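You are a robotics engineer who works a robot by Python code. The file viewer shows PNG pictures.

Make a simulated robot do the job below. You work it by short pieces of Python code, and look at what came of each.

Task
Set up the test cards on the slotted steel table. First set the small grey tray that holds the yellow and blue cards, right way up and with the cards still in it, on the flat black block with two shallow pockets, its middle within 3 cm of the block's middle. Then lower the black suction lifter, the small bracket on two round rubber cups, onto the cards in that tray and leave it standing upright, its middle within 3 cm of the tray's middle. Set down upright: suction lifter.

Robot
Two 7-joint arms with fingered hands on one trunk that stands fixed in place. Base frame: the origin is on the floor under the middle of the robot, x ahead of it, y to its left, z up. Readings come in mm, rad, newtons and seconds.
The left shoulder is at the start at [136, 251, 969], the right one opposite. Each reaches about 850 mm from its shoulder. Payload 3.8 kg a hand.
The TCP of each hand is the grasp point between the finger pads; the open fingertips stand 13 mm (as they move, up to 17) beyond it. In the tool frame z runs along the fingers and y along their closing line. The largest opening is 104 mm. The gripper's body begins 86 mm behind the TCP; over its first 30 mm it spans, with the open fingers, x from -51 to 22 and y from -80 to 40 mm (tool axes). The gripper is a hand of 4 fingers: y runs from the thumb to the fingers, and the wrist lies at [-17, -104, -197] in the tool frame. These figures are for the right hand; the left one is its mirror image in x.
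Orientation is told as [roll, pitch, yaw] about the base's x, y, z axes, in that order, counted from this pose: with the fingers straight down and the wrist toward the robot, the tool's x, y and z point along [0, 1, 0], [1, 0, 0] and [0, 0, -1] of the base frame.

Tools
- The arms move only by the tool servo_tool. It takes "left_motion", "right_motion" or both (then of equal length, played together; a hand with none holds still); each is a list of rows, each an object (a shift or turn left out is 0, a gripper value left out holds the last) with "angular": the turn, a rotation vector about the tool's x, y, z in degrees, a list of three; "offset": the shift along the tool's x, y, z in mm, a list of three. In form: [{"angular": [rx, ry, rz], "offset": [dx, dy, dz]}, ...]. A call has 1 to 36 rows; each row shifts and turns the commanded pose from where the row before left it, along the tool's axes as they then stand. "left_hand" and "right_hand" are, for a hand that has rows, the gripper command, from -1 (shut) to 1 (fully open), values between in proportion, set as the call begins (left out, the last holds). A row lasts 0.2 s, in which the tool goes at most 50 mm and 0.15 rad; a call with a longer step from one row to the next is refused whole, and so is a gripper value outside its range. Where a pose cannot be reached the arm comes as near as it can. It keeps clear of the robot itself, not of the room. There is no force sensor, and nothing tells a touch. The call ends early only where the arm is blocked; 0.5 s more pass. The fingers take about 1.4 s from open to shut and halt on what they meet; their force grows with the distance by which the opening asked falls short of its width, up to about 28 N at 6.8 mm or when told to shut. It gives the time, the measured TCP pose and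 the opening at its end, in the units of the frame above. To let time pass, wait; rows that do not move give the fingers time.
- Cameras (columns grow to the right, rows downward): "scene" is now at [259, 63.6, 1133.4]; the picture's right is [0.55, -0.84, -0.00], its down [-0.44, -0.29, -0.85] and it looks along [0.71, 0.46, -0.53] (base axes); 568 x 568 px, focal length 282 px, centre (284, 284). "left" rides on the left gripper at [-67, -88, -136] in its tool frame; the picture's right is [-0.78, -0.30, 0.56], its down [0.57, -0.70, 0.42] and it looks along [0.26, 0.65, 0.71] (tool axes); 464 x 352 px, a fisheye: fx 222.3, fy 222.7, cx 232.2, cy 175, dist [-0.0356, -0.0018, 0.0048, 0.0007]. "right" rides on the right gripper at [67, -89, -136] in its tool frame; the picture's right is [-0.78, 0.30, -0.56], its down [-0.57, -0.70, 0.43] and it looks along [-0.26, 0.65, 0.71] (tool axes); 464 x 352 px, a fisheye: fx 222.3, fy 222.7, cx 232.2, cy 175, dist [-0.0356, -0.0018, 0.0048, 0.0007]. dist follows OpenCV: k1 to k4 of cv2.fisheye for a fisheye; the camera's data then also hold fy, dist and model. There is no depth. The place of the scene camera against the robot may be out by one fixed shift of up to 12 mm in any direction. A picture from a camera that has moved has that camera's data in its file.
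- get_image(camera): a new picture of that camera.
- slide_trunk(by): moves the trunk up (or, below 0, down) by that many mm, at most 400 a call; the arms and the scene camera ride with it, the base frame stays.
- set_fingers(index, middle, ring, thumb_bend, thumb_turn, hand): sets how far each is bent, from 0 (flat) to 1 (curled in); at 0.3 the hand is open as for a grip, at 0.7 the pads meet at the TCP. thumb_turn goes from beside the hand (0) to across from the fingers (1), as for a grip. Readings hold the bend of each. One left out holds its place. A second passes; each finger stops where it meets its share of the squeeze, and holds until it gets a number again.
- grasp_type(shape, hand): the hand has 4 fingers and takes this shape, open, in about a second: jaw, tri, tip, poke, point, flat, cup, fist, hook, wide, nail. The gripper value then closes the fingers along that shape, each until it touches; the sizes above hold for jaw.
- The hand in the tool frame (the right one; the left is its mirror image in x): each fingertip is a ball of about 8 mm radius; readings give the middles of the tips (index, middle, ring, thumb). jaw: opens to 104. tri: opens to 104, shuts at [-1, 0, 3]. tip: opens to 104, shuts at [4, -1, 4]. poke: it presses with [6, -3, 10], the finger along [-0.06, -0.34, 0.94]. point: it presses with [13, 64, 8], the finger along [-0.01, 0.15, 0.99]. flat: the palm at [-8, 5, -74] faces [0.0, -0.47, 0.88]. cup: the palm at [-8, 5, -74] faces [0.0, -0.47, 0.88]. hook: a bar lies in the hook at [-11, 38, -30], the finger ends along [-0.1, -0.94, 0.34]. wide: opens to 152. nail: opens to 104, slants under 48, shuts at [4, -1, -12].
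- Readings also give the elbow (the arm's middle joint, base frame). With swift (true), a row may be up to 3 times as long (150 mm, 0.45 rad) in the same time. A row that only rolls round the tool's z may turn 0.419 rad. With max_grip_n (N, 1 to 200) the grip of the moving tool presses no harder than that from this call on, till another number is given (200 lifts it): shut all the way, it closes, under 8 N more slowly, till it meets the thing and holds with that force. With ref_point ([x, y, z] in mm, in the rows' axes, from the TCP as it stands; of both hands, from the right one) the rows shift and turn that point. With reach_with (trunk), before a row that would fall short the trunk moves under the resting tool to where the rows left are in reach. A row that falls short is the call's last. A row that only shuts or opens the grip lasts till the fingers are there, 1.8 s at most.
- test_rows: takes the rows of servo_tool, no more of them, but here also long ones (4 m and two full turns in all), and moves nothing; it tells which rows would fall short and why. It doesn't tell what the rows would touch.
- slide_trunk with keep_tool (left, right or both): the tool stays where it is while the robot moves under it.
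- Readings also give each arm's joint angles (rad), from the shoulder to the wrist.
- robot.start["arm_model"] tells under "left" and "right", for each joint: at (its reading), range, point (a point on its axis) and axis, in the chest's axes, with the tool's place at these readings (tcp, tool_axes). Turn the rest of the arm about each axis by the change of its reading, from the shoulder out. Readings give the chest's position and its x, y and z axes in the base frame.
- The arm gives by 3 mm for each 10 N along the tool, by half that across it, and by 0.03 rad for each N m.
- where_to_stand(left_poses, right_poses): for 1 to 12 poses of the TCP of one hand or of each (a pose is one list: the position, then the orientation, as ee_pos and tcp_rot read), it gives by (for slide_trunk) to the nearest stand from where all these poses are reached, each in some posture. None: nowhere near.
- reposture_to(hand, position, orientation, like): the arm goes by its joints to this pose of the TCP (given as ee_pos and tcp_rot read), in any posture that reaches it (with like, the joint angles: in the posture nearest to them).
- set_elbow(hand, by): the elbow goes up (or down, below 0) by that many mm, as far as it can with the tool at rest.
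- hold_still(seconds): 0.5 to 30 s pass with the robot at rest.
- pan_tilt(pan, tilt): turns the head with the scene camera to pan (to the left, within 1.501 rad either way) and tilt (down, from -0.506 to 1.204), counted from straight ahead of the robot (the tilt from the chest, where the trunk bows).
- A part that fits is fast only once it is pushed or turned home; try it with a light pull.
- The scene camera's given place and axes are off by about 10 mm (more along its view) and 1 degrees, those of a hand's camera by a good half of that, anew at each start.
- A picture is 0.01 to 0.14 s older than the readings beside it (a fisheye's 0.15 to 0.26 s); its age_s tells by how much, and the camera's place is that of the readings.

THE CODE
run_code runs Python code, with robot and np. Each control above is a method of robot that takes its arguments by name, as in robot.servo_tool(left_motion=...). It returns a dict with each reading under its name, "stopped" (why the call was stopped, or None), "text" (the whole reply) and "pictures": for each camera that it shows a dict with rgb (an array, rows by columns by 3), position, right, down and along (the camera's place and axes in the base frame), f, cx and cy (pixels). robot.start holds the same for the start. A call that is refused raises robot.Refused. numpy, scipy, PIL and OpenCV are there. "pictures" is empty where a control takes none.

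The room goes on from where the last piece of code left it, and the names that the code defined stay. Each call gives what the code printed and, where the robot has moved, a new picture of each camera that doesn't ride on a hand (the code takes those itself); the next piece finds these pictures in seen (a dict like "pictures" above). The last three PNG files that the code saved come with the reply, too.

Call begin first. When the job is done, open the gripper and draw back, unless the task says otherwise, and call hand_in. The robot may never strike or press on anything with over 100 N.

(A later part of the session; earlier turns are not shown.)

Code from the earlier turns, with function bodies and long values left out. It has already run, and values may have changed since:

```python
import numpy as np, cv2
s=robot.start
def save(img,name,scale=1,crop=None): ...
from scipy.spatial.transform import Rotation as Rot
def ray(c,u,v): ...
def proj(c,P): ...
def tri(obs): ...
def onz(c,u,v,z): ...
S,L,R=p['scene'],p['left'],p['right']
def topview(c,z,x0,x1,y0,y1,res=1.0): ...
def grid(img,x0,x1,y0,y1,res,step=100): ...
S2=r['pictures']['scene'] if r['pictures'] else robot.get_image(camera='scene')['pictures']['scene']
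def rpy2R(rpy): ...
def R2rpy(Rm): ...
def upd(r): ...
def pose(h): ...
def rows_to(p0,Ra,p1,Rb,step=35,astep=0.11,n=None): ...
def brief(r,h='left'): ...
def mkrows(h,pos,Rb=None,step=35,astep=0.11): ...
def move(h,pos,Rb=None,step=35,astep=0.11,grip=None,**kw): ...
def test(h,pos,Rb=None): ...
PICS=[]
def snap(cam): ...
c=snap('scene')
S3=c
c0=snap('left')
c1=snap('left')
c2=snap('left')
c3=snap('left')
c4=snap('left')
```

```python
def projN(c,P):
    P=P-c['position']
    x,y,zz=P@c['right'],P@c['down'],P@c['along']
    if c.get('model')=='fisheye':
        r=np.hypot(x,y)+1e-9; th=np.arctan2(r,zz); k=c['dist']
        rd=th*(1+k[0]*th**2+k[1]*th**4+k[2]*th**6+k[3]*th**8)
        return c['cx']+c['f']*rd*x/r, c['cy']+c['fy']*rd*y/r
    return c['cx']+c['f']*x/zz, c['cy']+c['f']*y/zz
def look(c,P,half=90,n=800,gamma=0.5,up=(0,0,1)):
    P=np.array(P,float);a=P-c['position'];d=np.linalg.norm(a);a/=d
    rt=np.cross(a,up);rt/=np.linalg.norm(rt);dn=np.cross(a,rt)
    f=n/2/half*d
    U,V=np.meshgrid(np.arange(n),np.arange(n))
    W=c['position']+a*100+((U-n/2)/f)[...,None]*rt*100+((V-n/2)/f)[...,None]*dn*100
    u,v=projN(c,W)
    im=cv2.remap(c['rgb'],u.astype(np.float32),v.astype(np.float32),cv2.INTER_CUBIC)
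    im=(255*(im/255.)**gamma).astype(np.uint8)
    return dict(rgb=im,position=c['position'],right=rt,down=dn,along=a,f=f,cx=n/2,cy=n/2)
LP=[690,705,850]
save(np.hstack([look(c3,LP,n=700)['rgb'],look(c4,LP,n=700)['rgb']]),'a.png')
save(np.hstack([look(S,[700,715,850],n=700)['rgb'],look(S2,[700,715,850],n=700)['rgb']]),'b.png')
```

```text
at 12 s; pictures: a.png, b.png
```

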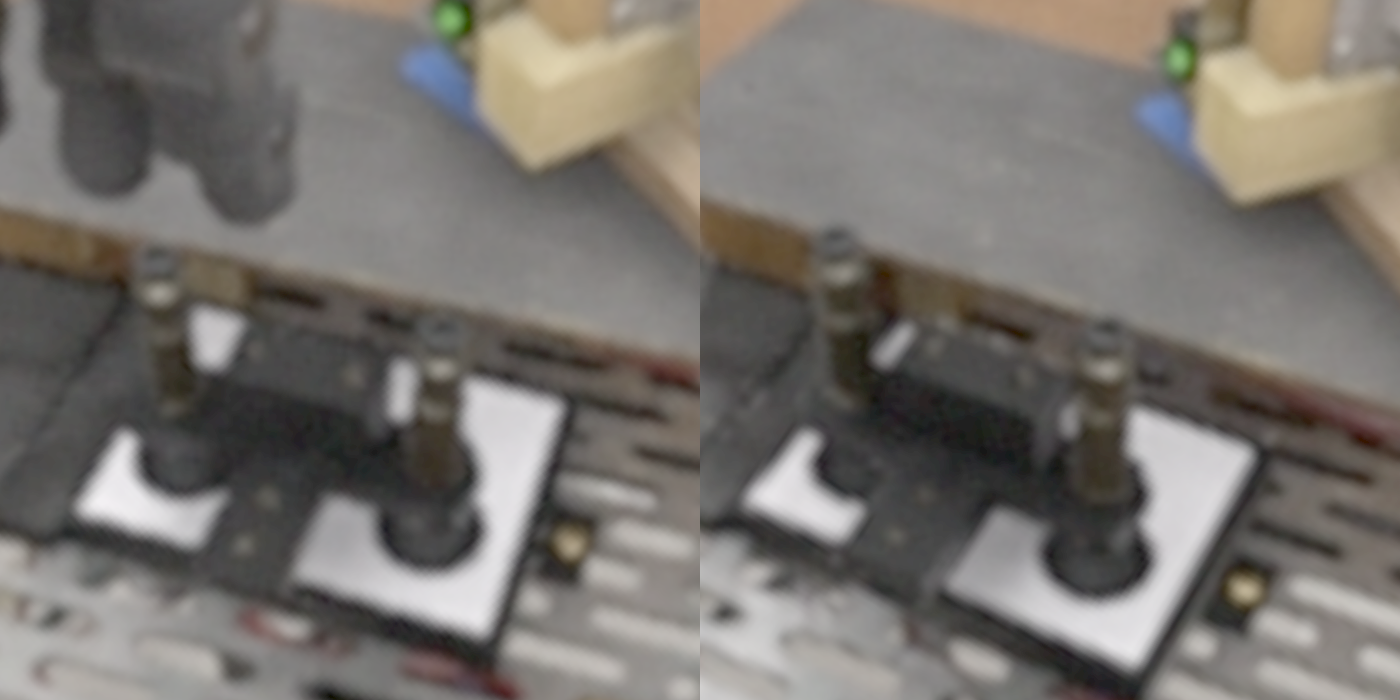

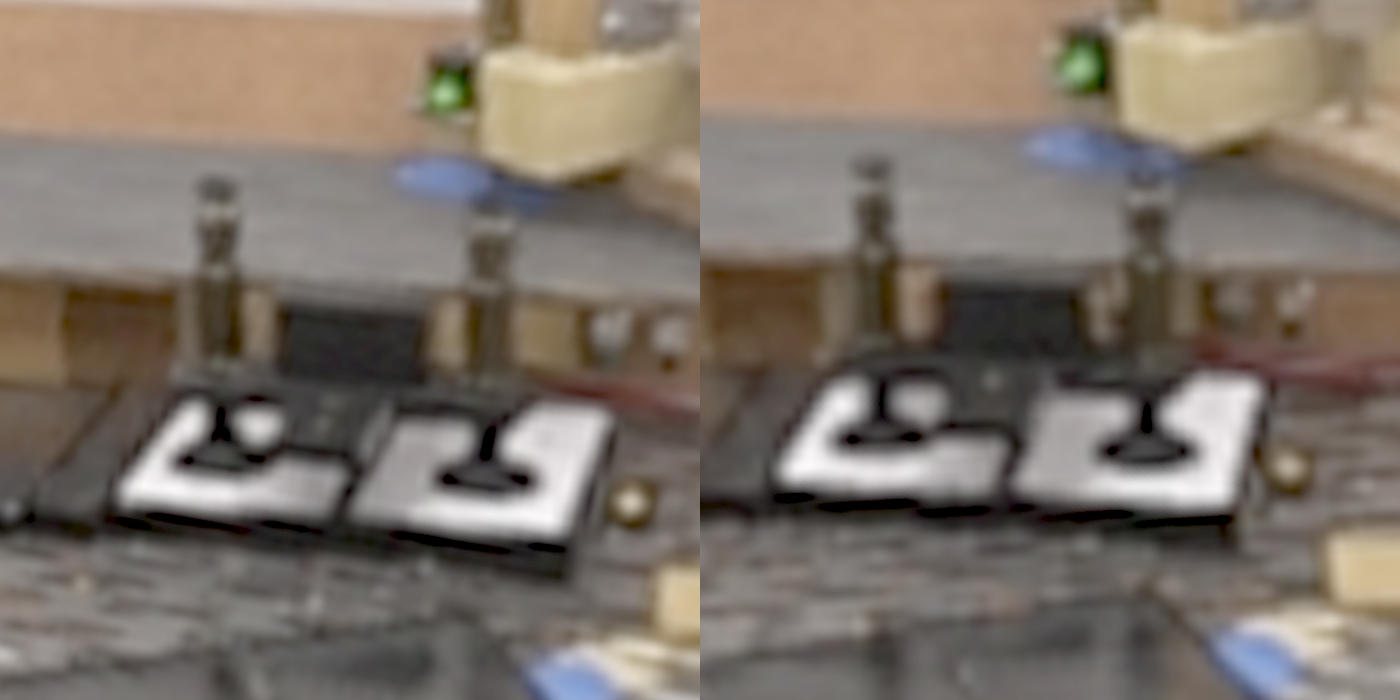

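```python
move('left',[540,440,980],[0,0,0.8])
c5=snap('left')
move('left',[560,310,950],[0,0,0.8])
c6=snap('left'); save(c6['rgb'],'a.png',2)
move('left',[540,330,950],[0,0,0.0])
c7=snap('left'); save(c7['rgb'],'b.png',2)
move('left',[520,420,980],[0,0,-0.5])
c8=snap('left'); save(c8['rgb'],'c.png',2)
```

```text
t 13.2 stopped None pos [538.9, 439.2, 977.4] rot [-0.001, -0.001, 0.801] w 104.0 elbow [198.2, 503.8, 1282.0] q [-0.368, 2.217, 0.358, 1.953, 1.309, -1.124, 1.679]
t 14.6 stopped None pos [558.3, 308.8, 950.1] rot [0.002, 0.006, 0.797] w 104.0 elbow [289.1, 450.3, 1265.4] q [-0.745, 2.416, 0.768, 1.957, 1.288, -1.316, 1.97]
t 16.7 stopped None pos [542.6, 330.7, 949.7] rot [0.0, -0.005, 0.0] w 104.0 elbow [205.3, 527.2, 1223.4] q [-0.595, 2.059, 0.661, 2.063, 1.232, -0.874, 1.065]
t 18.0 stopped None pos [519.0, 420.4, 981.7] rot [-0.006, -0.008, -0.506] w 104.0 elbow [143.3, 563.3, 1171.9] q [-0.461, 1.766, 0.672, 1.817, 1.847, -0.934, -0.178]
at 18 s; pictures: scene, a.png, b.png, c.png
```

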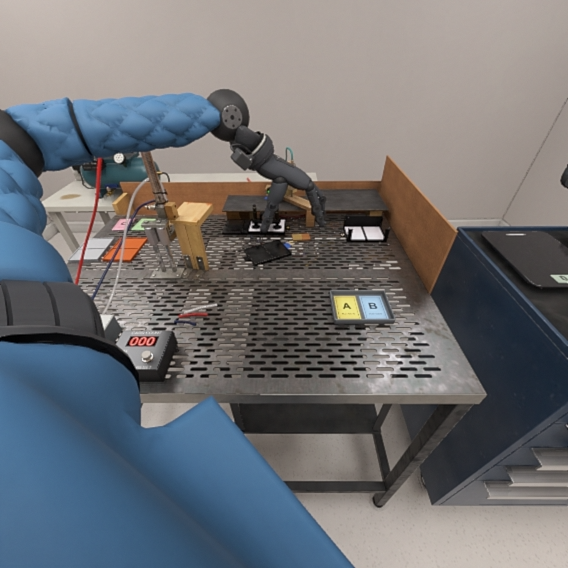

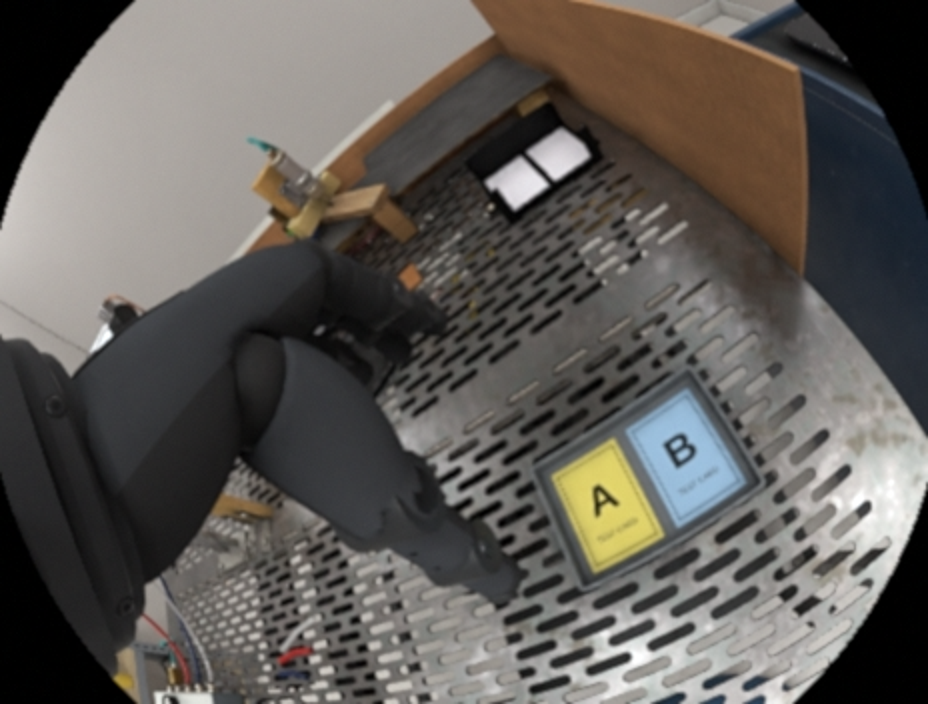

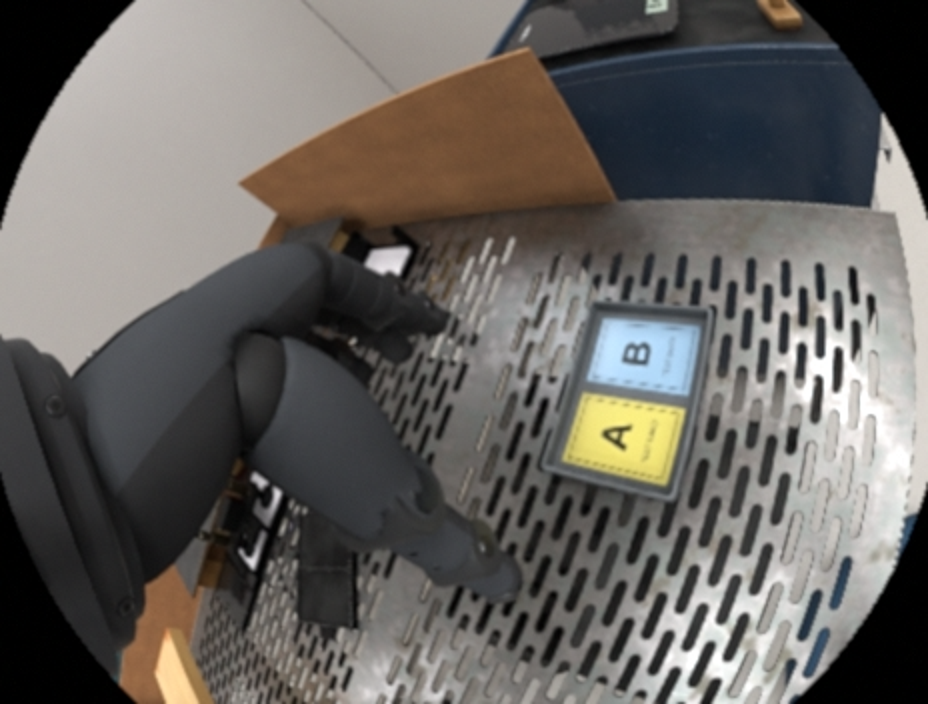

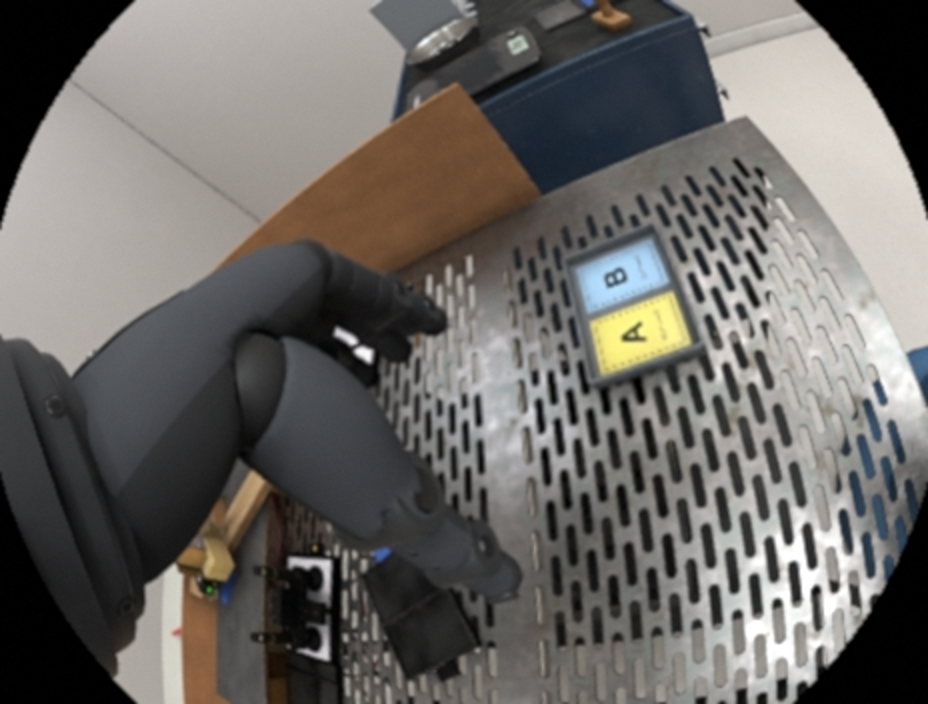

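```python
from scipy.optimize import least_squares
Lc=dict(L); Lc['tp']=np.array(s['left_ee_pos']); Lc['tR']=rpy2R(s['left_tcp_rot'])
views=dict(L=Lc,c0=c0,c1=c1,c2=c2,c3=c3,c4=c4,c5=c5,c6=c6,c7=c7,c8=c8)
def camR(c): 
    M=np.array([c['right'],c['down'],c['along']]).T
    U,_,Vt=np.linalg.svd(M); return U@Vt
for k,c in views.items():
    print(k,(c['tR'].T@(c['position']-c['tp'])).round(1),(c['tR'].T@c['along']).round(3))
def corr(c,x):
    Rm=camR(c); d=dict(c); R2=Rm@Rot.from_rotvec(x[3:6]).as_matrix()
    d['position']=c['position']+Rm@x[:3]; d['right'],d['down'],d['along']=R2.T
    return d
def cardcorners(c,z=820):
    a=(450,720,140,410);res=0.5
    tv=topview(c,z,*a,res); hsv=cv2.cvtColor(tv,cv2.COLOR_RGB2HSV)
    t=tv.astype(float)
    out={}
    for n,m in dict(A=((t[...,0]+t[...,1])/2-t[...,2]>50)&(t[...,1]>140)&(t[...,0]-t[...,1]<40),B=(t[...,2]-t[...,0]>20)&(t[...,2]>140)).items():
        cs,_=cv2.findContours(m.astype(np.uint8),cv2.RETR_EXTERNAL,cv2.CHAIN_APPROX_NONE)
        if not cs: continue
        cc=max(cs,key=cv2.contourArea)
        if cv2.contourArea(cc)<8000: continue
        h=cv2.convexHull(cc); M=cv2.moments(h)
        X=a[1]-M['m01']/M['m00']*res; Y=a[3]-M['m10']/M['m00']*res
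        out[n]=(proj(c,[X,Y,z]),cv2.contourArea(h)*res*res,(round(X,1),round(Y,1)))
    return out
obs=[]
for k,c in views.items():
    o=cardcorners(c); print(k,o)
    for n,v in o.items():
        if k not in('c2','c3','c4'): obs.append((k,n,*v[0]))
```

```text
L [ -68.2  -88.4 -136. ] [0.266 0.648 0.714]
c0 [ -67.7  -88.5 -136.8] [0.266 0.647 0.715]
c1 [ -66.5  -87.7 -136.8] [0.264 0.65  0.713]
c2 [ -68.1  -89.  -136.6] [0.266 0.649 0.713]
c3 [ -66.8  -89.4 -136.3] [0.265 0.65  0.712]
c4 [ -66.2  -89.5 -135.8] [0.264 0.649 0.713]
c5 [ -65.8  -88.6 -135.9] [0.264 0.648 0.715]
c6 [ -66.7  -87.7 -137.1] [0.263 0.649 0.713]
c7 [ -66.7  -88.9 -136.2] [0.264 0.647 0.715]
c8 [ -67.1  -88.  -136.6] [0.266 0.647 0.715]
L {'A': (array([321.55374928, 133.46226441]), 3663.5, (557.5, 290.8)), 'B': (array([324.82006374, 112.06867706]), 4130.875, (599.5, 250.3))}
c0 {'A': (array([334.14866002, 165.60491453]), 3710.125, (561.1, 291.7)), 'B': (array([336.98942691, 146.47405819]), 4245.375, (603.8, 250.6))}
c1 {'A': (array([367.70808206, 227.0042503 ]), 3641.375, (556.3, 292.7)), 'B': (array([391.3552129 , 208.78092307]), 3840.0, (597.2, 251.9))}
c2 {'A': (array([419.11151292, 277.56112133]), 3509.75, (561.2, 299.4)), 'B': (array([443.80464861, 253.3421601 ]), 3390.5, (603.1, 263.0))}
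c3 {}
c4 {}
c5 {'A': (array([400.22329291, 259.84255483]), 3563.75, (553.7, 290.9)), 'B': (array([433.03400681, 232.39922916]), 3795.875, (593.6, 250.6))}
c6 {'A': (array([302.34560787, 252.07936425]), 3528.25, (555.3, 287.2)), 'B': (array([341.6126916 , 227.58813444]), 3612.0, (595.2, 246.8))}
c7 {'A': (array([311.11347721, 217.80015281]), 3555.125, (557.0, 287.1)), 'B': (array([321.0757727 , 176.75054079]), 3847.125, (597.7, 247.0))}
c8 {'A': (array([318.70995483, 165.68570471]), 3757.875, (555.0, 293.1)), 'B': (array([309.68251333, 137.34571117]), 4215.625, (595.2, 250.3))}
at 18 s; pictures: none, as the robot has not moved
```

```python
man2={'tb':dict(c1=(568,30),c2=(618,7),c7=(239,183),L=(326,141)),
'tf':dict(c1=(872,182),c6=(798,68),c7=(527,48),c8=(458,84),L=(575,47)),
'bf':dict(c1=(850,293),c6=(804,276),c7=(617,202),c8=(541,194),L=(625,146)),
'tc':dict(c7=(894,213),c8=(745,117),L=(808,141)),
'led':dict(c2=(423,263),c3=(547/1.25,298/1.25),c4=(667/1.25,162/1.25),c8=(210,588)),
'arm':dict(c1=(515,204),c2=(565,221),c3=(790/1.25,231/1.25),c4=(921/1.25,181/1.25),c6=(386,184)),
'or':dict(c1=(545,274),c2=(600,315),c3=(847/1.25,388/1.25),c4=(922/1.25,360/1.25),c6=(413,263)),
'b1':dict(c1=(448,407),c2=(480,485),c3=(646/1.25,676/1.25),c4=(611/1.25,550/1.25),c8=(411,680)),
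'b4':dict(c1=(490,441),c2=(536,533),c3=(745/1.25,759/1.25),c4=(658/1.25,675/1.25),c8=(479,646)),
'b3':dict(c1=(544,360),c2=(607,433),c3=(868/1.25,590/1.25),c4=(848/1.25,569/1.25)),
}
O=list(obs)
for n,d in man2.items():
    for k,(u,v) in d.items(): O.append((k,n,u/2-0.25,v/2-0.25))
def BA(O,views,x0=None):
    names=sorted({o[1] for o in O})
    P0=np.array([tri([(views[k],u,v) for k,m,u,v in O if m==n])[0] for n in names])
    def res(x):
        cs={k:corr(c,x[:6]) for k,c in views.items()}
        P=x[6:].reshape(-1,3); r=[]
        for k,n,u,v in O:
            r+=list((proj(cs[k],P[names.index(n)])-[u,v])*(2 if n in 'AB' else 1))
        return np.r_[r,x[:3]/6*0.7,x[3:6]/0.01*0.7]
    so=least_squares(res,np.r_[np.zeros(6),P0.ravel()],loss='soft_l1')
    return so,names
so,names=BA(O,views)
XL=so.x[:6];print(XL[:3],np.degrees(XL[3:]),np.sqrt(np.mean(so.fun**2)))
for n,P in zip(names,so.x[6:].reshape(-1,3)): print(n,P.round(1))
for o,rr in zip(O,so.fun[:-6].reshape(-1,2)):
    if np.linalg.norm(rr)>1.2: print(o[:2],rr.round(1))
```

```text
[ 3.97025888 -1.97429755 -0.00665528] [-0.66813106  0.68006945  0.28503482] 1.2681695365103776
A [555.7 283.7 806.8]
B [597.3 241.9 807.3]
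arm [823.8 604.7 859.7]
b1 [542.3 634.5 813.2]
b3 [625.  526.6 801. ]
b4 [517.1 561.5 806.9]
bf [737.3 172.  802.9]
led [748.6 745.8 895.1]
or [746.3 568.  798. ]
tb [1130.9  545.7  958.4]
tc [552.4  -1.  805.5]
tf [741.3 173.7 969.3]
('c0', 'B') [ 1.3 -0.2]
('c1', 'A') [0.5 1.6]
('c1', 'B') [0.4 1.8]
('c5', 'A') [-1.4 -1.9]
('c5', 'B') [-1.6 -2. ]
('c7', 'A') [-0.4  1.4]
('c7', 'B') [-0.   1.2]
('c8', 'A') [-1.4 -5.6]
('c8', 'B') [-3.1 -3.5]
('c1', 'tf') [0.2 2. ]
('c8', 'tf') [-3.   1.1]
('c1', 'bf') [-0.1  3.6]
('c8', 'bf') [-1.3  1. ]
('L', 'bf') [ 1.8 -0.3]
('c8', 'tc') [-5.2 -1.9]
('L', 'tc') [0.4 1.2]
('c3', 'led') [1.6 0.4]
('c4', 'led') [-0.1 -1.3]
('c8', 'led') [-1.3  3. ]
('c3', 'b1') [0.8 1. ]
('c4', 'b1') [ 0.5 -1.6]
('c1', 'b4') [-0.9 -1. ]
('c4', 'b4') [-0.2 -3.5]
('c8', 'b4') [ 1.7 -0.6]
('c3', 'b3') [1.3 0.1]
('c4', 'b3') [-0.6 -1.2]
at 18 s; pictures: none, as the robot has not moved
```

```python
def snap(cam,wait=0.8):
    if wait: upd(robot.hold_still(seconds=wait))
    r=robot.get_image(camera=cam); c=dict(r['pictures'][cam]); c['name']=cam
    if cam!='scene': c['tp'],c['tR']=pose(cam)
    PICS.append(c); return c
V={}
V['d8']=snap('left')
print(V['d8']['position']-c8['position'], cardcorners(V['d8']), cardcorners(c8))
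for k,(P,yaw) in dict(d7=([540,330,950],0.0),d9=([575,280,900],0.3),d6=([560,310,950],0.8),d10=([500,300,930],1.2),d5=([540,440,980],0.8),d1=([480,380,1100],0.8),d11=([590,520,960],0.0),d3=([590,600,970],0.8),d4=([560,560,950],1.3),d12=([620,600,935],1.0)).items():
    move('left',P,[0,0,yaw]); V[k]=snap('left')
save(np.vstack([np.hstack([V[k]['rgb'] for k in ks]) for ks in (('d8','d7','d9'),('d6','d10','d5'),('d1','d11','d3'))]),'a.png')
save(V['d12']['rgb'],'b.png',2.5)
```

```text
[-0.6 -1.5 -1.1] {'A': (array([316.20554708, 162.20783671]), 3659.625, (560.2, 289.1)), 'B': (array([306.29064965, 135.1111447 ]), 4054.375, (601.5, 248.2))} {'A': (array([318.70995483, 165.68570471]), 3757.875, (555.0, 293.1)), 'B': (array([309.68251333, 137.34571117]), 4215.625, (595.2, 250.3))}
t 20.4 stopped None pos [541.2, 328.9, 950.0] rot [0.002, 0.005, 0.008] w 104.0 elbow [206.4, 524.0, 1231.8] q [-0.571, 2.077, 0.63, 2.068, 1.241, -0.869, 1.084]
t 22.2 stopped None pos [574.7, 279.9, 899.6] rot [0.002, 0.0, 0.3] w 104.0 elbow [289.4, 462.5, 1238.5] q [-0.817, 2.368, 0.714, 1.986, 1.063, -0.981, 1.679]
t 24.3 stopped None pos [559.9, 312.0, 950.2] rot [-0.003, -0.005, 0.804] w 104.0 elbow [285.8, 453.5, 1265.7] q [-0.728, 2.407, 0.761, 1.967, 1.281, -1.321, 1.979]
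t 26.2 stopped None pos [498.8, 298.6, 931.8] rot [0.002, -0.001, 1.203] w 104.0 elbow [304.5, 438.1, 1260.5] q [-0.794, 2.457, 0.831, 2.072, 1.424, -1.578, 2.447]
t 28.5 stopped None pos [541.3, 442.6, 981.3] rot [0.004, 0.004, 0.796] w 104.0 elbow [197.6, 530.2, 1224.8] q [-0.562, 2.03, 0.705, 1.939, 1.211, -1.351, 1.573]
t 30.7 stopped None pos [478.5, 378.0, 1098.2] rot [-0.008, -0.001, 0.797] w 104.0 elbow [170.8, 524.9, 1271.2] q [-0.325, 2.079, 0.859, 2.089, 1.468, -1.642, 1.618]
t 33.5 stopped None pos [591.7, 521.0, 959.7] rot [-0.004, 0.002, 0.007] w 104.0 elbow [186.0, 548.2, 1189.4] q [-0.709, 1.908, 0.749, 1.478, 1.684, -0.817, 0.197]
t 36.2 stopped None pos [588.9, 599.9, 970.2] rot [-0.003, 0.004, 0.796] w 104.0 elbow [199.9, 534.0, 1204.8] q [-0.716, 1.991, 0.698, 1.395, 1.307, -1.054, 1.089]
t 38.5 stopped None pos [559.6, 560.9, 951.9] rot [-0.001, -0.006, 1.304] w 104.0 elbow [225.3, 519.2, 1225.1] q [-0.733, 2.098, 0.646, 1.546, 1.25, -1.367, 1.768]
t 40.2 stopped None pos [620.3, 600.3, 932.7] rot [0.0, 0.0, 0.999] w 104.0 elbow [254.0, 508.8, 1205.7] q [-0.902, 2.159, 0.698, 1.225, 1.337, -1.035, 1.33]
at 41 s; pictures: scene, a.png, b.png
```

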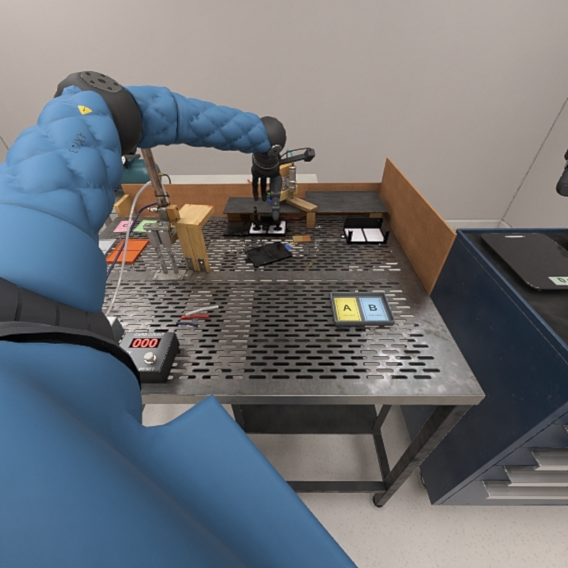

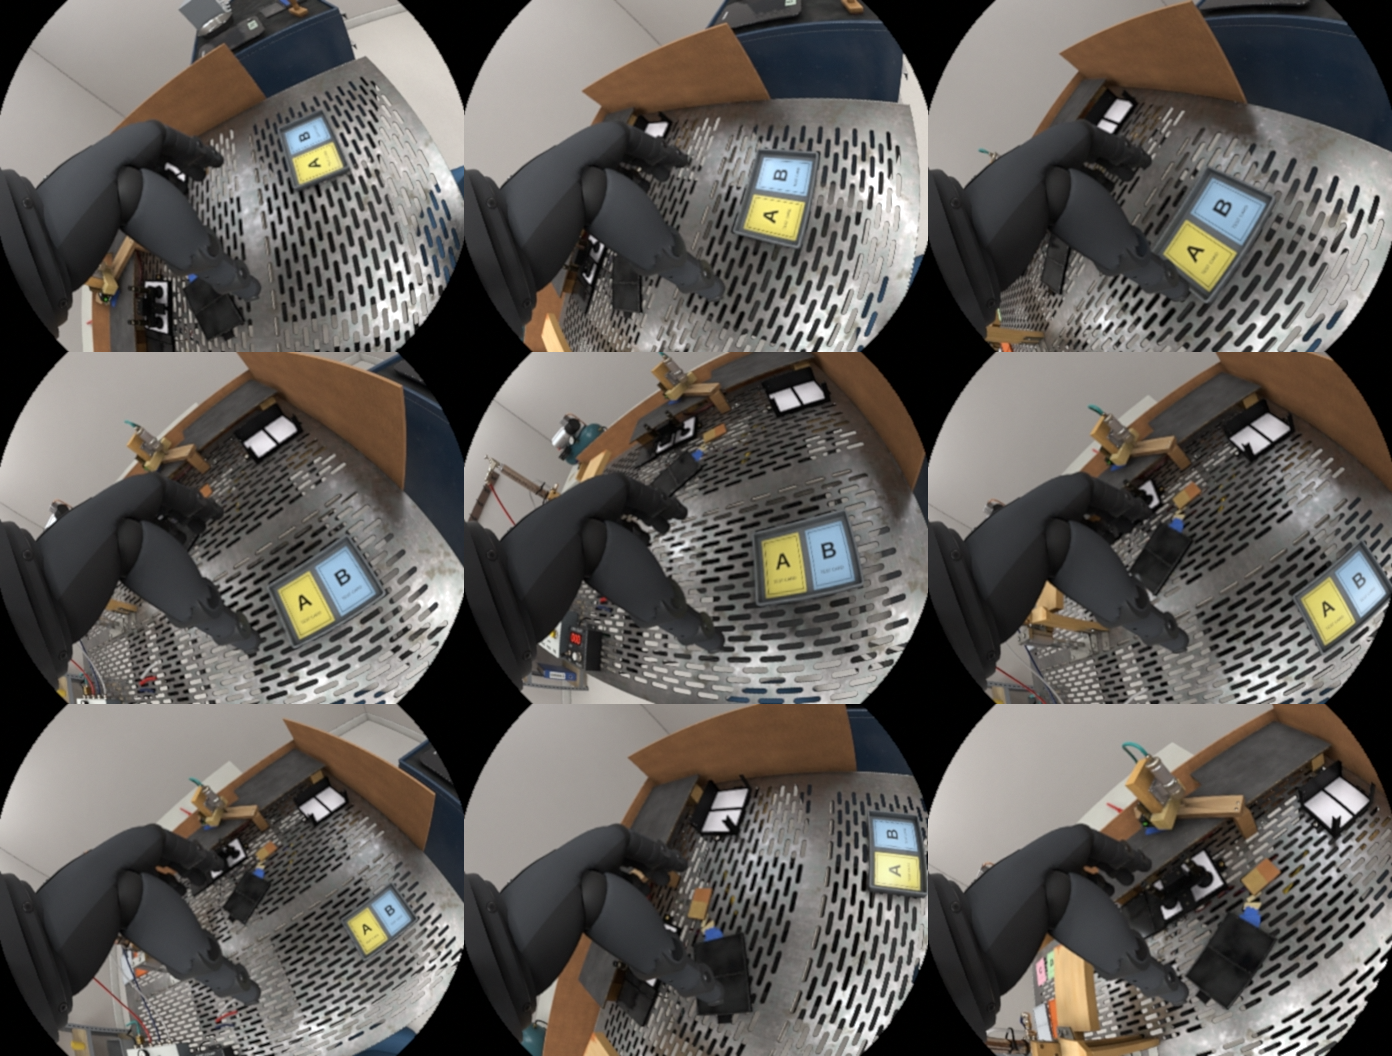

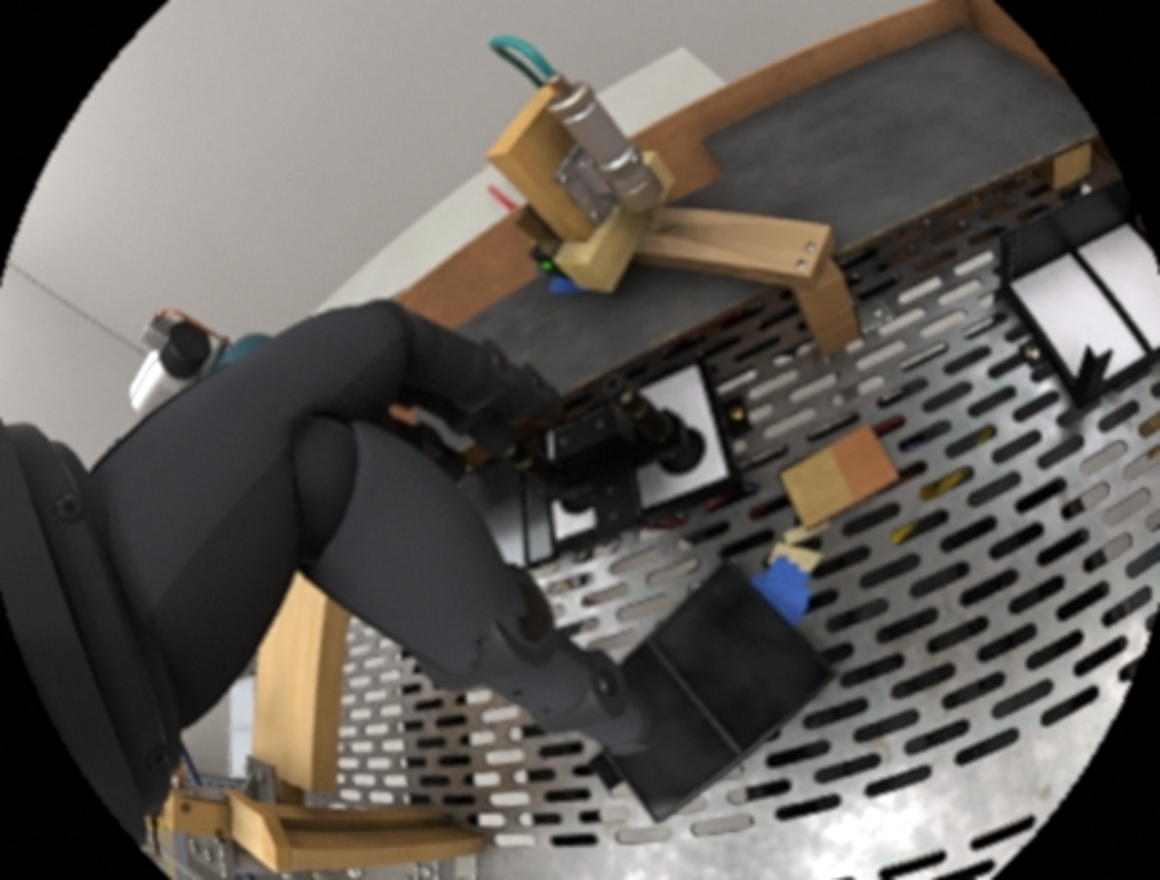

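```python
V['L']=Lc; V['c0']=c0
O=[]
for k,c in V.items():
    if k in('d3','d4','d12'): continue
    o=cardcorners(c,805)
    for n,v in o.items():
        if k in('d5','d11') and n=='B': continue
        if k=='d9' and n=='A': continue
        O.append((k,n,*v[0]))
so,names=BA(O,V)
XL=so.x[:6];print(XL[:3],np.degrees(XL[3:]),np.sqrt(np.mean(so.fun**2)))
for n,P in zip(names,so.x[6:].reshape(-1,3)): print(n,P.round(1))
for o,rr in zip(O,so.fun[:-6].reshape(-1,2)): print(o[:2],rr.round(1))
# hand mask
st=np.stack([c['rgb'].astype(float).mean(2) for c in V.values()])
hm=(st.max(0)<110)&(st.std(0)<18)
hm=cv2.morphologyEx(hm.astype(np.uint8),cv2.MORPH_CLOSE,np.ones((9,9),np.uint8))
hm=cv2.dilate(cv2.morphologyEx(hm,cv2.MORPH_OPEN,np.ones((5,5),np.uint8)),np.ones((13,13),np.uint8))
save(hm*255,'a.png')
```

```text
[ 2.21253997 -1.37325363 -0.98967578] [-0.5917279   0.72545693 -0.15344383] 0.5144580539280252
A [558.7 284.  808.1]
B [600.5 242.6 808.8]
('d8', 'A') [-0.2  0.3]
('d8', 'B') [-0.2  0.3]
('d7', 'A') [0.7 0.2]
('d7', 'B') [0.7 0.6]
('d9', 'B') [ 0.1 -1.5]
('d6', 'A') [-1.   0.2]
('d6', 'B') [-1.3  0.1]
('d10', 'A') [0.1 0.3]
('d10', 'B') [ 0.1 -0.2]
('d5', 'A') [ 0.4 -1.1]
('d1', 'A') [0.3 0.3]
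('d1', 'B') [0.4 0.5]
('d11', 'A') [-0.2  0.1]
('L', 'A') [-0.2 -0.3]
('L', 'B') [ 0.1 -0.2]
('c0', 'A') [-0.2 -0.5]
('c0', 'B') [ 0.2 -0.1]
at 41 s; pictures: a.png
```

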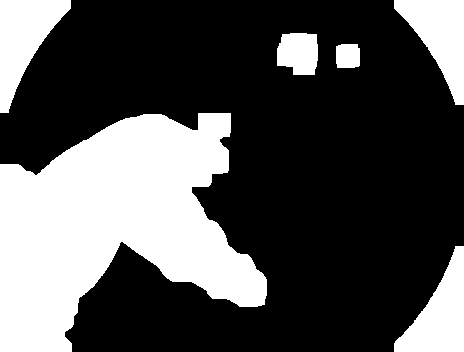

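```python
ZT=803.
def matches(V,XL,ZT):
    a=(300,900,50,800);res=1.0
    tv={};mk={}
    for k,c in V.items():
        cc=corr(c,XL); g=topview(cc,ZT,*a,res).astype(np.float32).mean(2)
        tv[k]=g-cv2.GaussianBlur(g,(0,0),8)
        m=dict(cc); m['rgb']=(1-hm)*255; mk[k]=topview(m,ZT,*a,res)>200
    M=[];ks=list(V);h=22;sr=6
    def free(X,Y):
        if np.hypot(X-580,Y-263)<105 or np.hypot(X-585,Y-590)<110: return False
        u=(X-552)*0.70+(Y)*0.71; w=-(X-552)*0.71+Y*0.70
        return 50<u<490 and 60<w<520
    for r0 in range(30,570,25):
        for q0 in range(30,720,25):
            X,Y=a[1]-r0,a[3]-q0
            if not free(X,Y): continue
            vis=[k for k in ks if mk[k][r0-h-sr:r0+h+sr+1,q0-h-sr:q0+h+sr+1].all() and np.linalg.norm(V[k]['position']-[X,Y,ZT])<430]
            for i,k1 in enumerate(vis):
                for k2 in vis[i+1:]:
                    T=tv[k1][r0-h:r0+h+1,q0-h:q0+h+1]; I=tv[k2][r0-h-sr:r0+h+sr+1,q0-h-sr:q0+h+sr+1]
                    if T.std()<10: continue
                    s_=cv2.matchTemplate(I,T,cv2.TM_CCOEFF_NORMED); _,mx,_,(j,i2)=cv2.minMaxLoc(s_)
                    if mx<0.85 or j in(0,2*sr) or i2 in(0,2*sr): continue
                    sp=lambda a_,b_,c_:0.5*(a_-c_)/(a_-2*b_+c_)
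                    dj=j-sr+sp(*s_[i2,j-1:j+2]); di=i2-sr+sp(*s_[i2-1:i2+2,j])
                    M.append((k1,proj(corr(V[k1],XL),[X,Y,ZT]),k2,proj(corr(V[k2],XL),[X-di,Y-dj,ZT])))
    return M
def camdir(c,uv):
    o,d=ray(c,*uv); return camR(c).T@d
for it in range(2):
    M=matches(V,XL,ZT); print(len(M))
    P1=np.array([V[m[0]]['position'] for m in M]);P2=np.array([V[m[2]]['position'] for m in M])
    Ra=np.array([camR(V[m[0]]) for m in M]);Rb=np.array([camR(V[m[2]]) for m in M])
    D1=np.array([camdir(V[m[0]],m[1]) for m in M]);D2=np.array([camdir(V[m[2]],m[3]) for m in M])
    def hit(P,Rm,D,x):
        o=P+Rm@x[:3]; d=np.einsum('nij,nj->ni',Rm,D@Rot.from_rotvec(x[3:6]).as_matrix().T)
        return (o+d*((x[6]-o[:,2])/d[:,2])[:,None])[:,:2]
    def res(x): return np.r_[(hit(P1,Ra,D1,x)-hit(P2,Rb,D2,x)).ravel(),x[:3]/3,x[3:6]/0.005]
    so=least_squares(res,np.r_[XL,ZT],loss='soft_l1',x_scale=[1,1,1,.003,.003,.003,1])
    XL=so.x[:6];ZT=so.x[6];print(XL[:3],np.degrees(XL[3:]),ZT,np.sqrt(np.mean(so.fun**2)))
C={k:corr(c,XL) for k,c in V.items()}
for n in 'AB': print(n,tri([(C[k],u,v) for k,m,u,v in O if m==n]))
```

```text
723
[ 2.71341397 -0.03689787 -1.52389922] [-0.51578375  0.74968884 -0.11856999] 801.4145392450148 0.7813811226852697
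732
[ 2.73525118 -0.10328982 -1.51056721] [-0.53029796  0.75325376 -0.11947554] 801.3109292230507 0.7943745931021896
A (array([557.9, 283.5, 806.4]), [0.3, 1.0, 0.6, 0.6, 0.9, 0.4, 0.6, 0.0, 0.6])
B (array([600.1, 242.1, 807. ]), [0.1, 0.7, 1.3, 1.0, 0.5, 0.3, 0.1, 0.1])
at 41 s; pictures: none, as the robot has not moved
```

```python
def sheet(ls,cols):
    ims=[l['rgb'] for l in ls]
    while len(ims)%cols: ims.append(np.zeros_like(ims[0]))
    return np.vstack([np.hstack(ims[i:i+cols]) for i in range(0,len(ims),cols)])
TL=[look(C[k],[579,263,810],half=100,n=600,gamma=0.8) for k in('d8','d7','d6','d10')]
save(sheet(TL,2),'a.png')
BL=[look(C[k],[585,580,805],half=100,n=600,gamma=0.5) for k in('d8','d5','d3','d4')]
save(sheet(BL,2),'b.png')
```

```text
at 41 s; pictures: a.png, b.png
```

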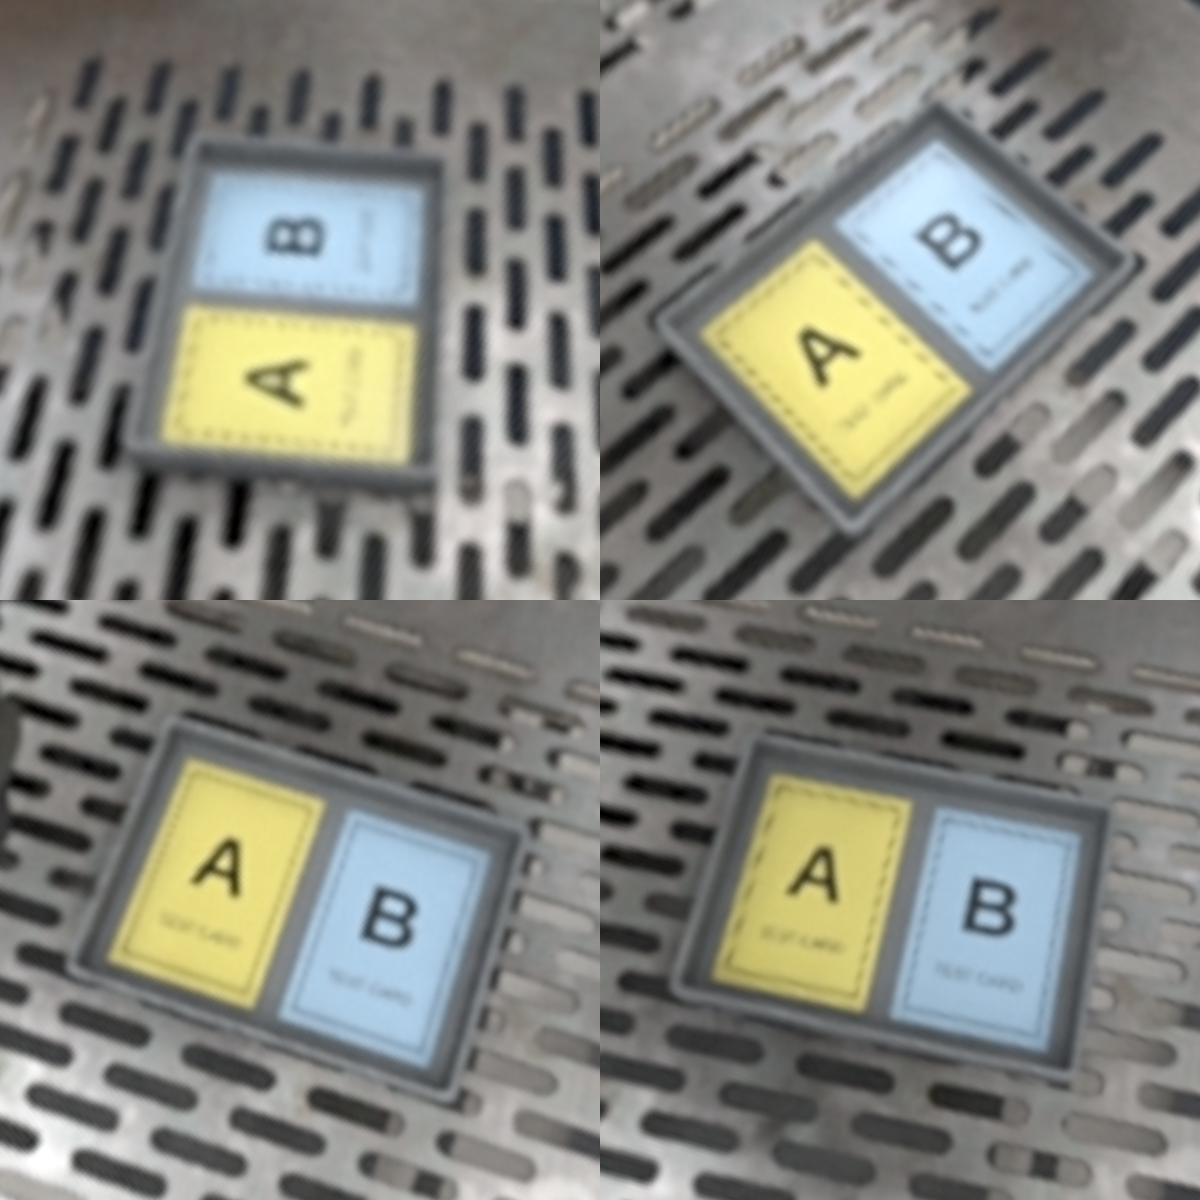

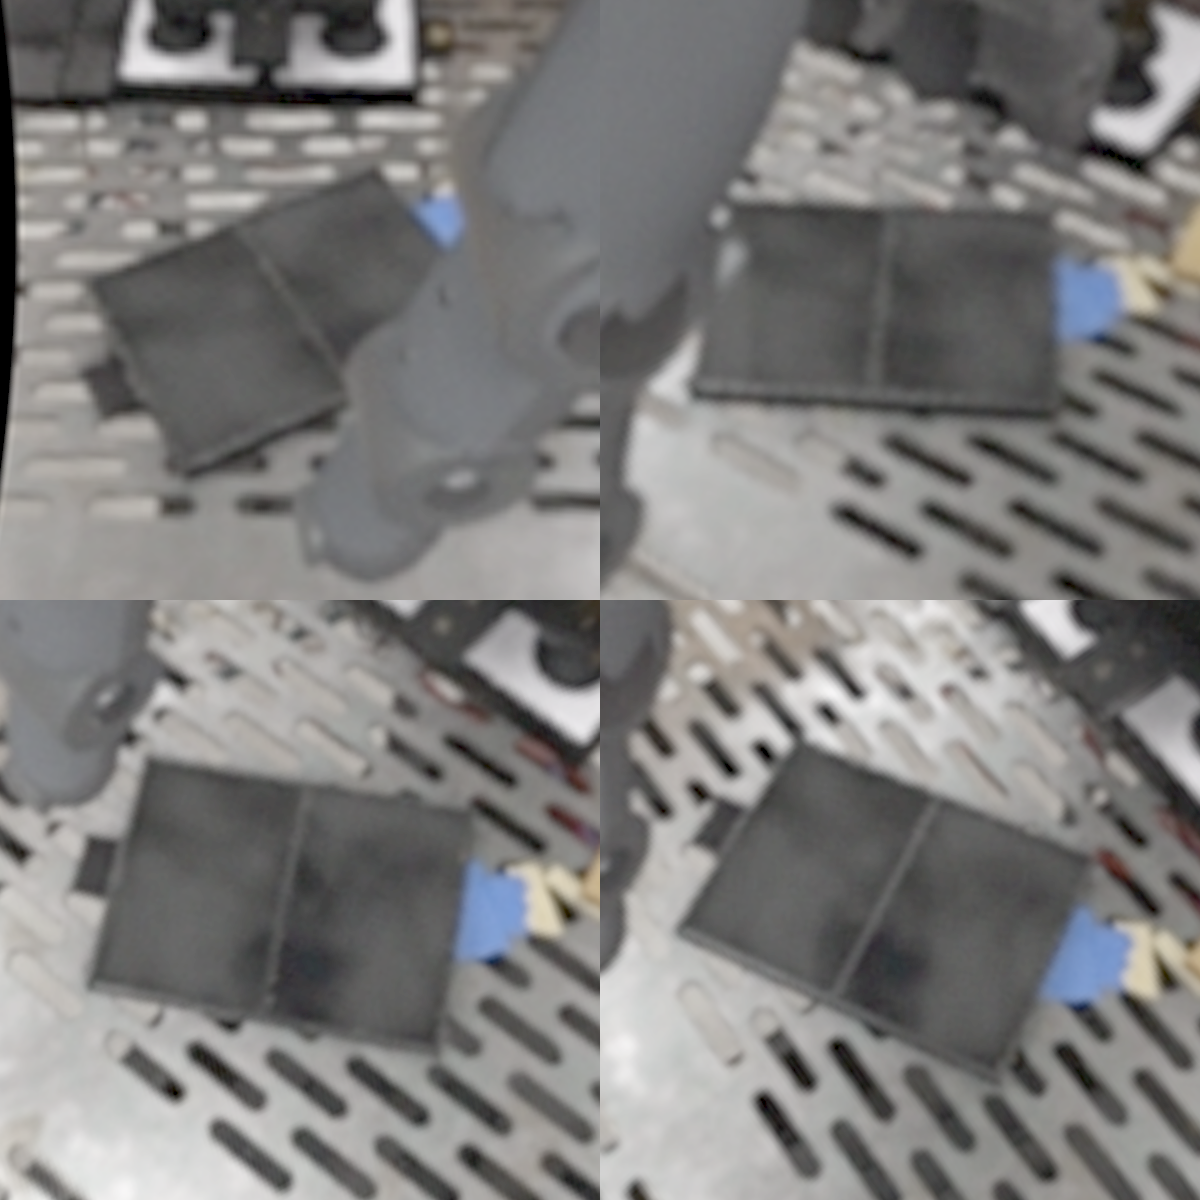

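```python
def tri_sheet(ls,cols,pts):
    n=ls[0]['rgb'].shape[0];ob=[]
    for u,v in pts:
        i=int(v//n)*cols+int(u//n); ob.append((ls[i],u%n,v%n))
    return tri(ob)
TC=[]
for pts in ([(127,447),(660,318),(176,716),(754,735)],[(192,140),(935,103),(527,825),(1110,803)],[(443,160),(1136,260),(450,1097),(1074,1076)],[(435,474),(850,530),(70,968),(673,993)]):
    t=tri_sheet(TL,2,pts);print(t);TC.append(t[0])
TC=np.array(TC);print(TC.mean(0),[np.linalg.norm(TC[i]-TC[i-1]).round(1) for i in range(4)],np.degrees(np.arctan2(*(TC[0]+TC[1]-TC[2]-TC[3])[1::-1])))
BC=[]
for pts in ([(92,283),(730,203),(146,758),(803,740)],[(374,170),(1053,211),(473,812),(1092,860)],[(1058,403),(438,1050),(998,1078)],[(185,467),(692,385),(90,983),(680,930)]):
    t=tri_sheet(BL,2,pts);print(t);BC.append(t[0])
BC=np.array(BC);print(BC.mean(0),[np.linalg.norm(BC[i]-BC[i-1]).round(1) for i in range(4)],np.degrees(np.arctan2(*(BC[0]+BC[1]-BC[2]-BC[3])[1::-1])))
LL=[look(C[k],[675,690,840],half=80,n=600,gamma=0.45) for k in('d8','d3','d4','d12')]
save(sheet(LL,2),'a.png')
```

```text
(array([568. , 340.3, 814.7]), [1.6, 0.7, 1.1, 0.5])
(array([656.7, 251.7, 815.6]), [0.6, 1.2, 1.1, 0.7])
(array([592.6, 185.1, 814.7]), [0.7, 0.9, 0.5, 0.3])
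(array([501.8, 274.6, 815. ]), [0.5, 1.4, 0.6, 0.9])
[579.775 262.925 815.   ] [np.float64(93.3), np.float64(125.4), np.float64(92.4), np.float64(127.5)] 45.4363645980555
(array([538.9, 635.8, 806.5]), [2.3, 2.9, 1.6, 2.8])
(array([646.5, 603.5, 807.6]), [1.3, 1.7, 0.5, 0.9])
(array([622.5, 524.7, 809.7]), [0.6, 0.3, 0.9])
(array([514.4, 559. , 806.1]), [0.4, 1.2, 0.2, 1.0])
[580.575 580.75  807.475] [np.float64(80.6), np.float64(112.3), np.float64(82.4), np.float64(113.5)] 72.6879180227032
at 41 s; pictures: a.png
```

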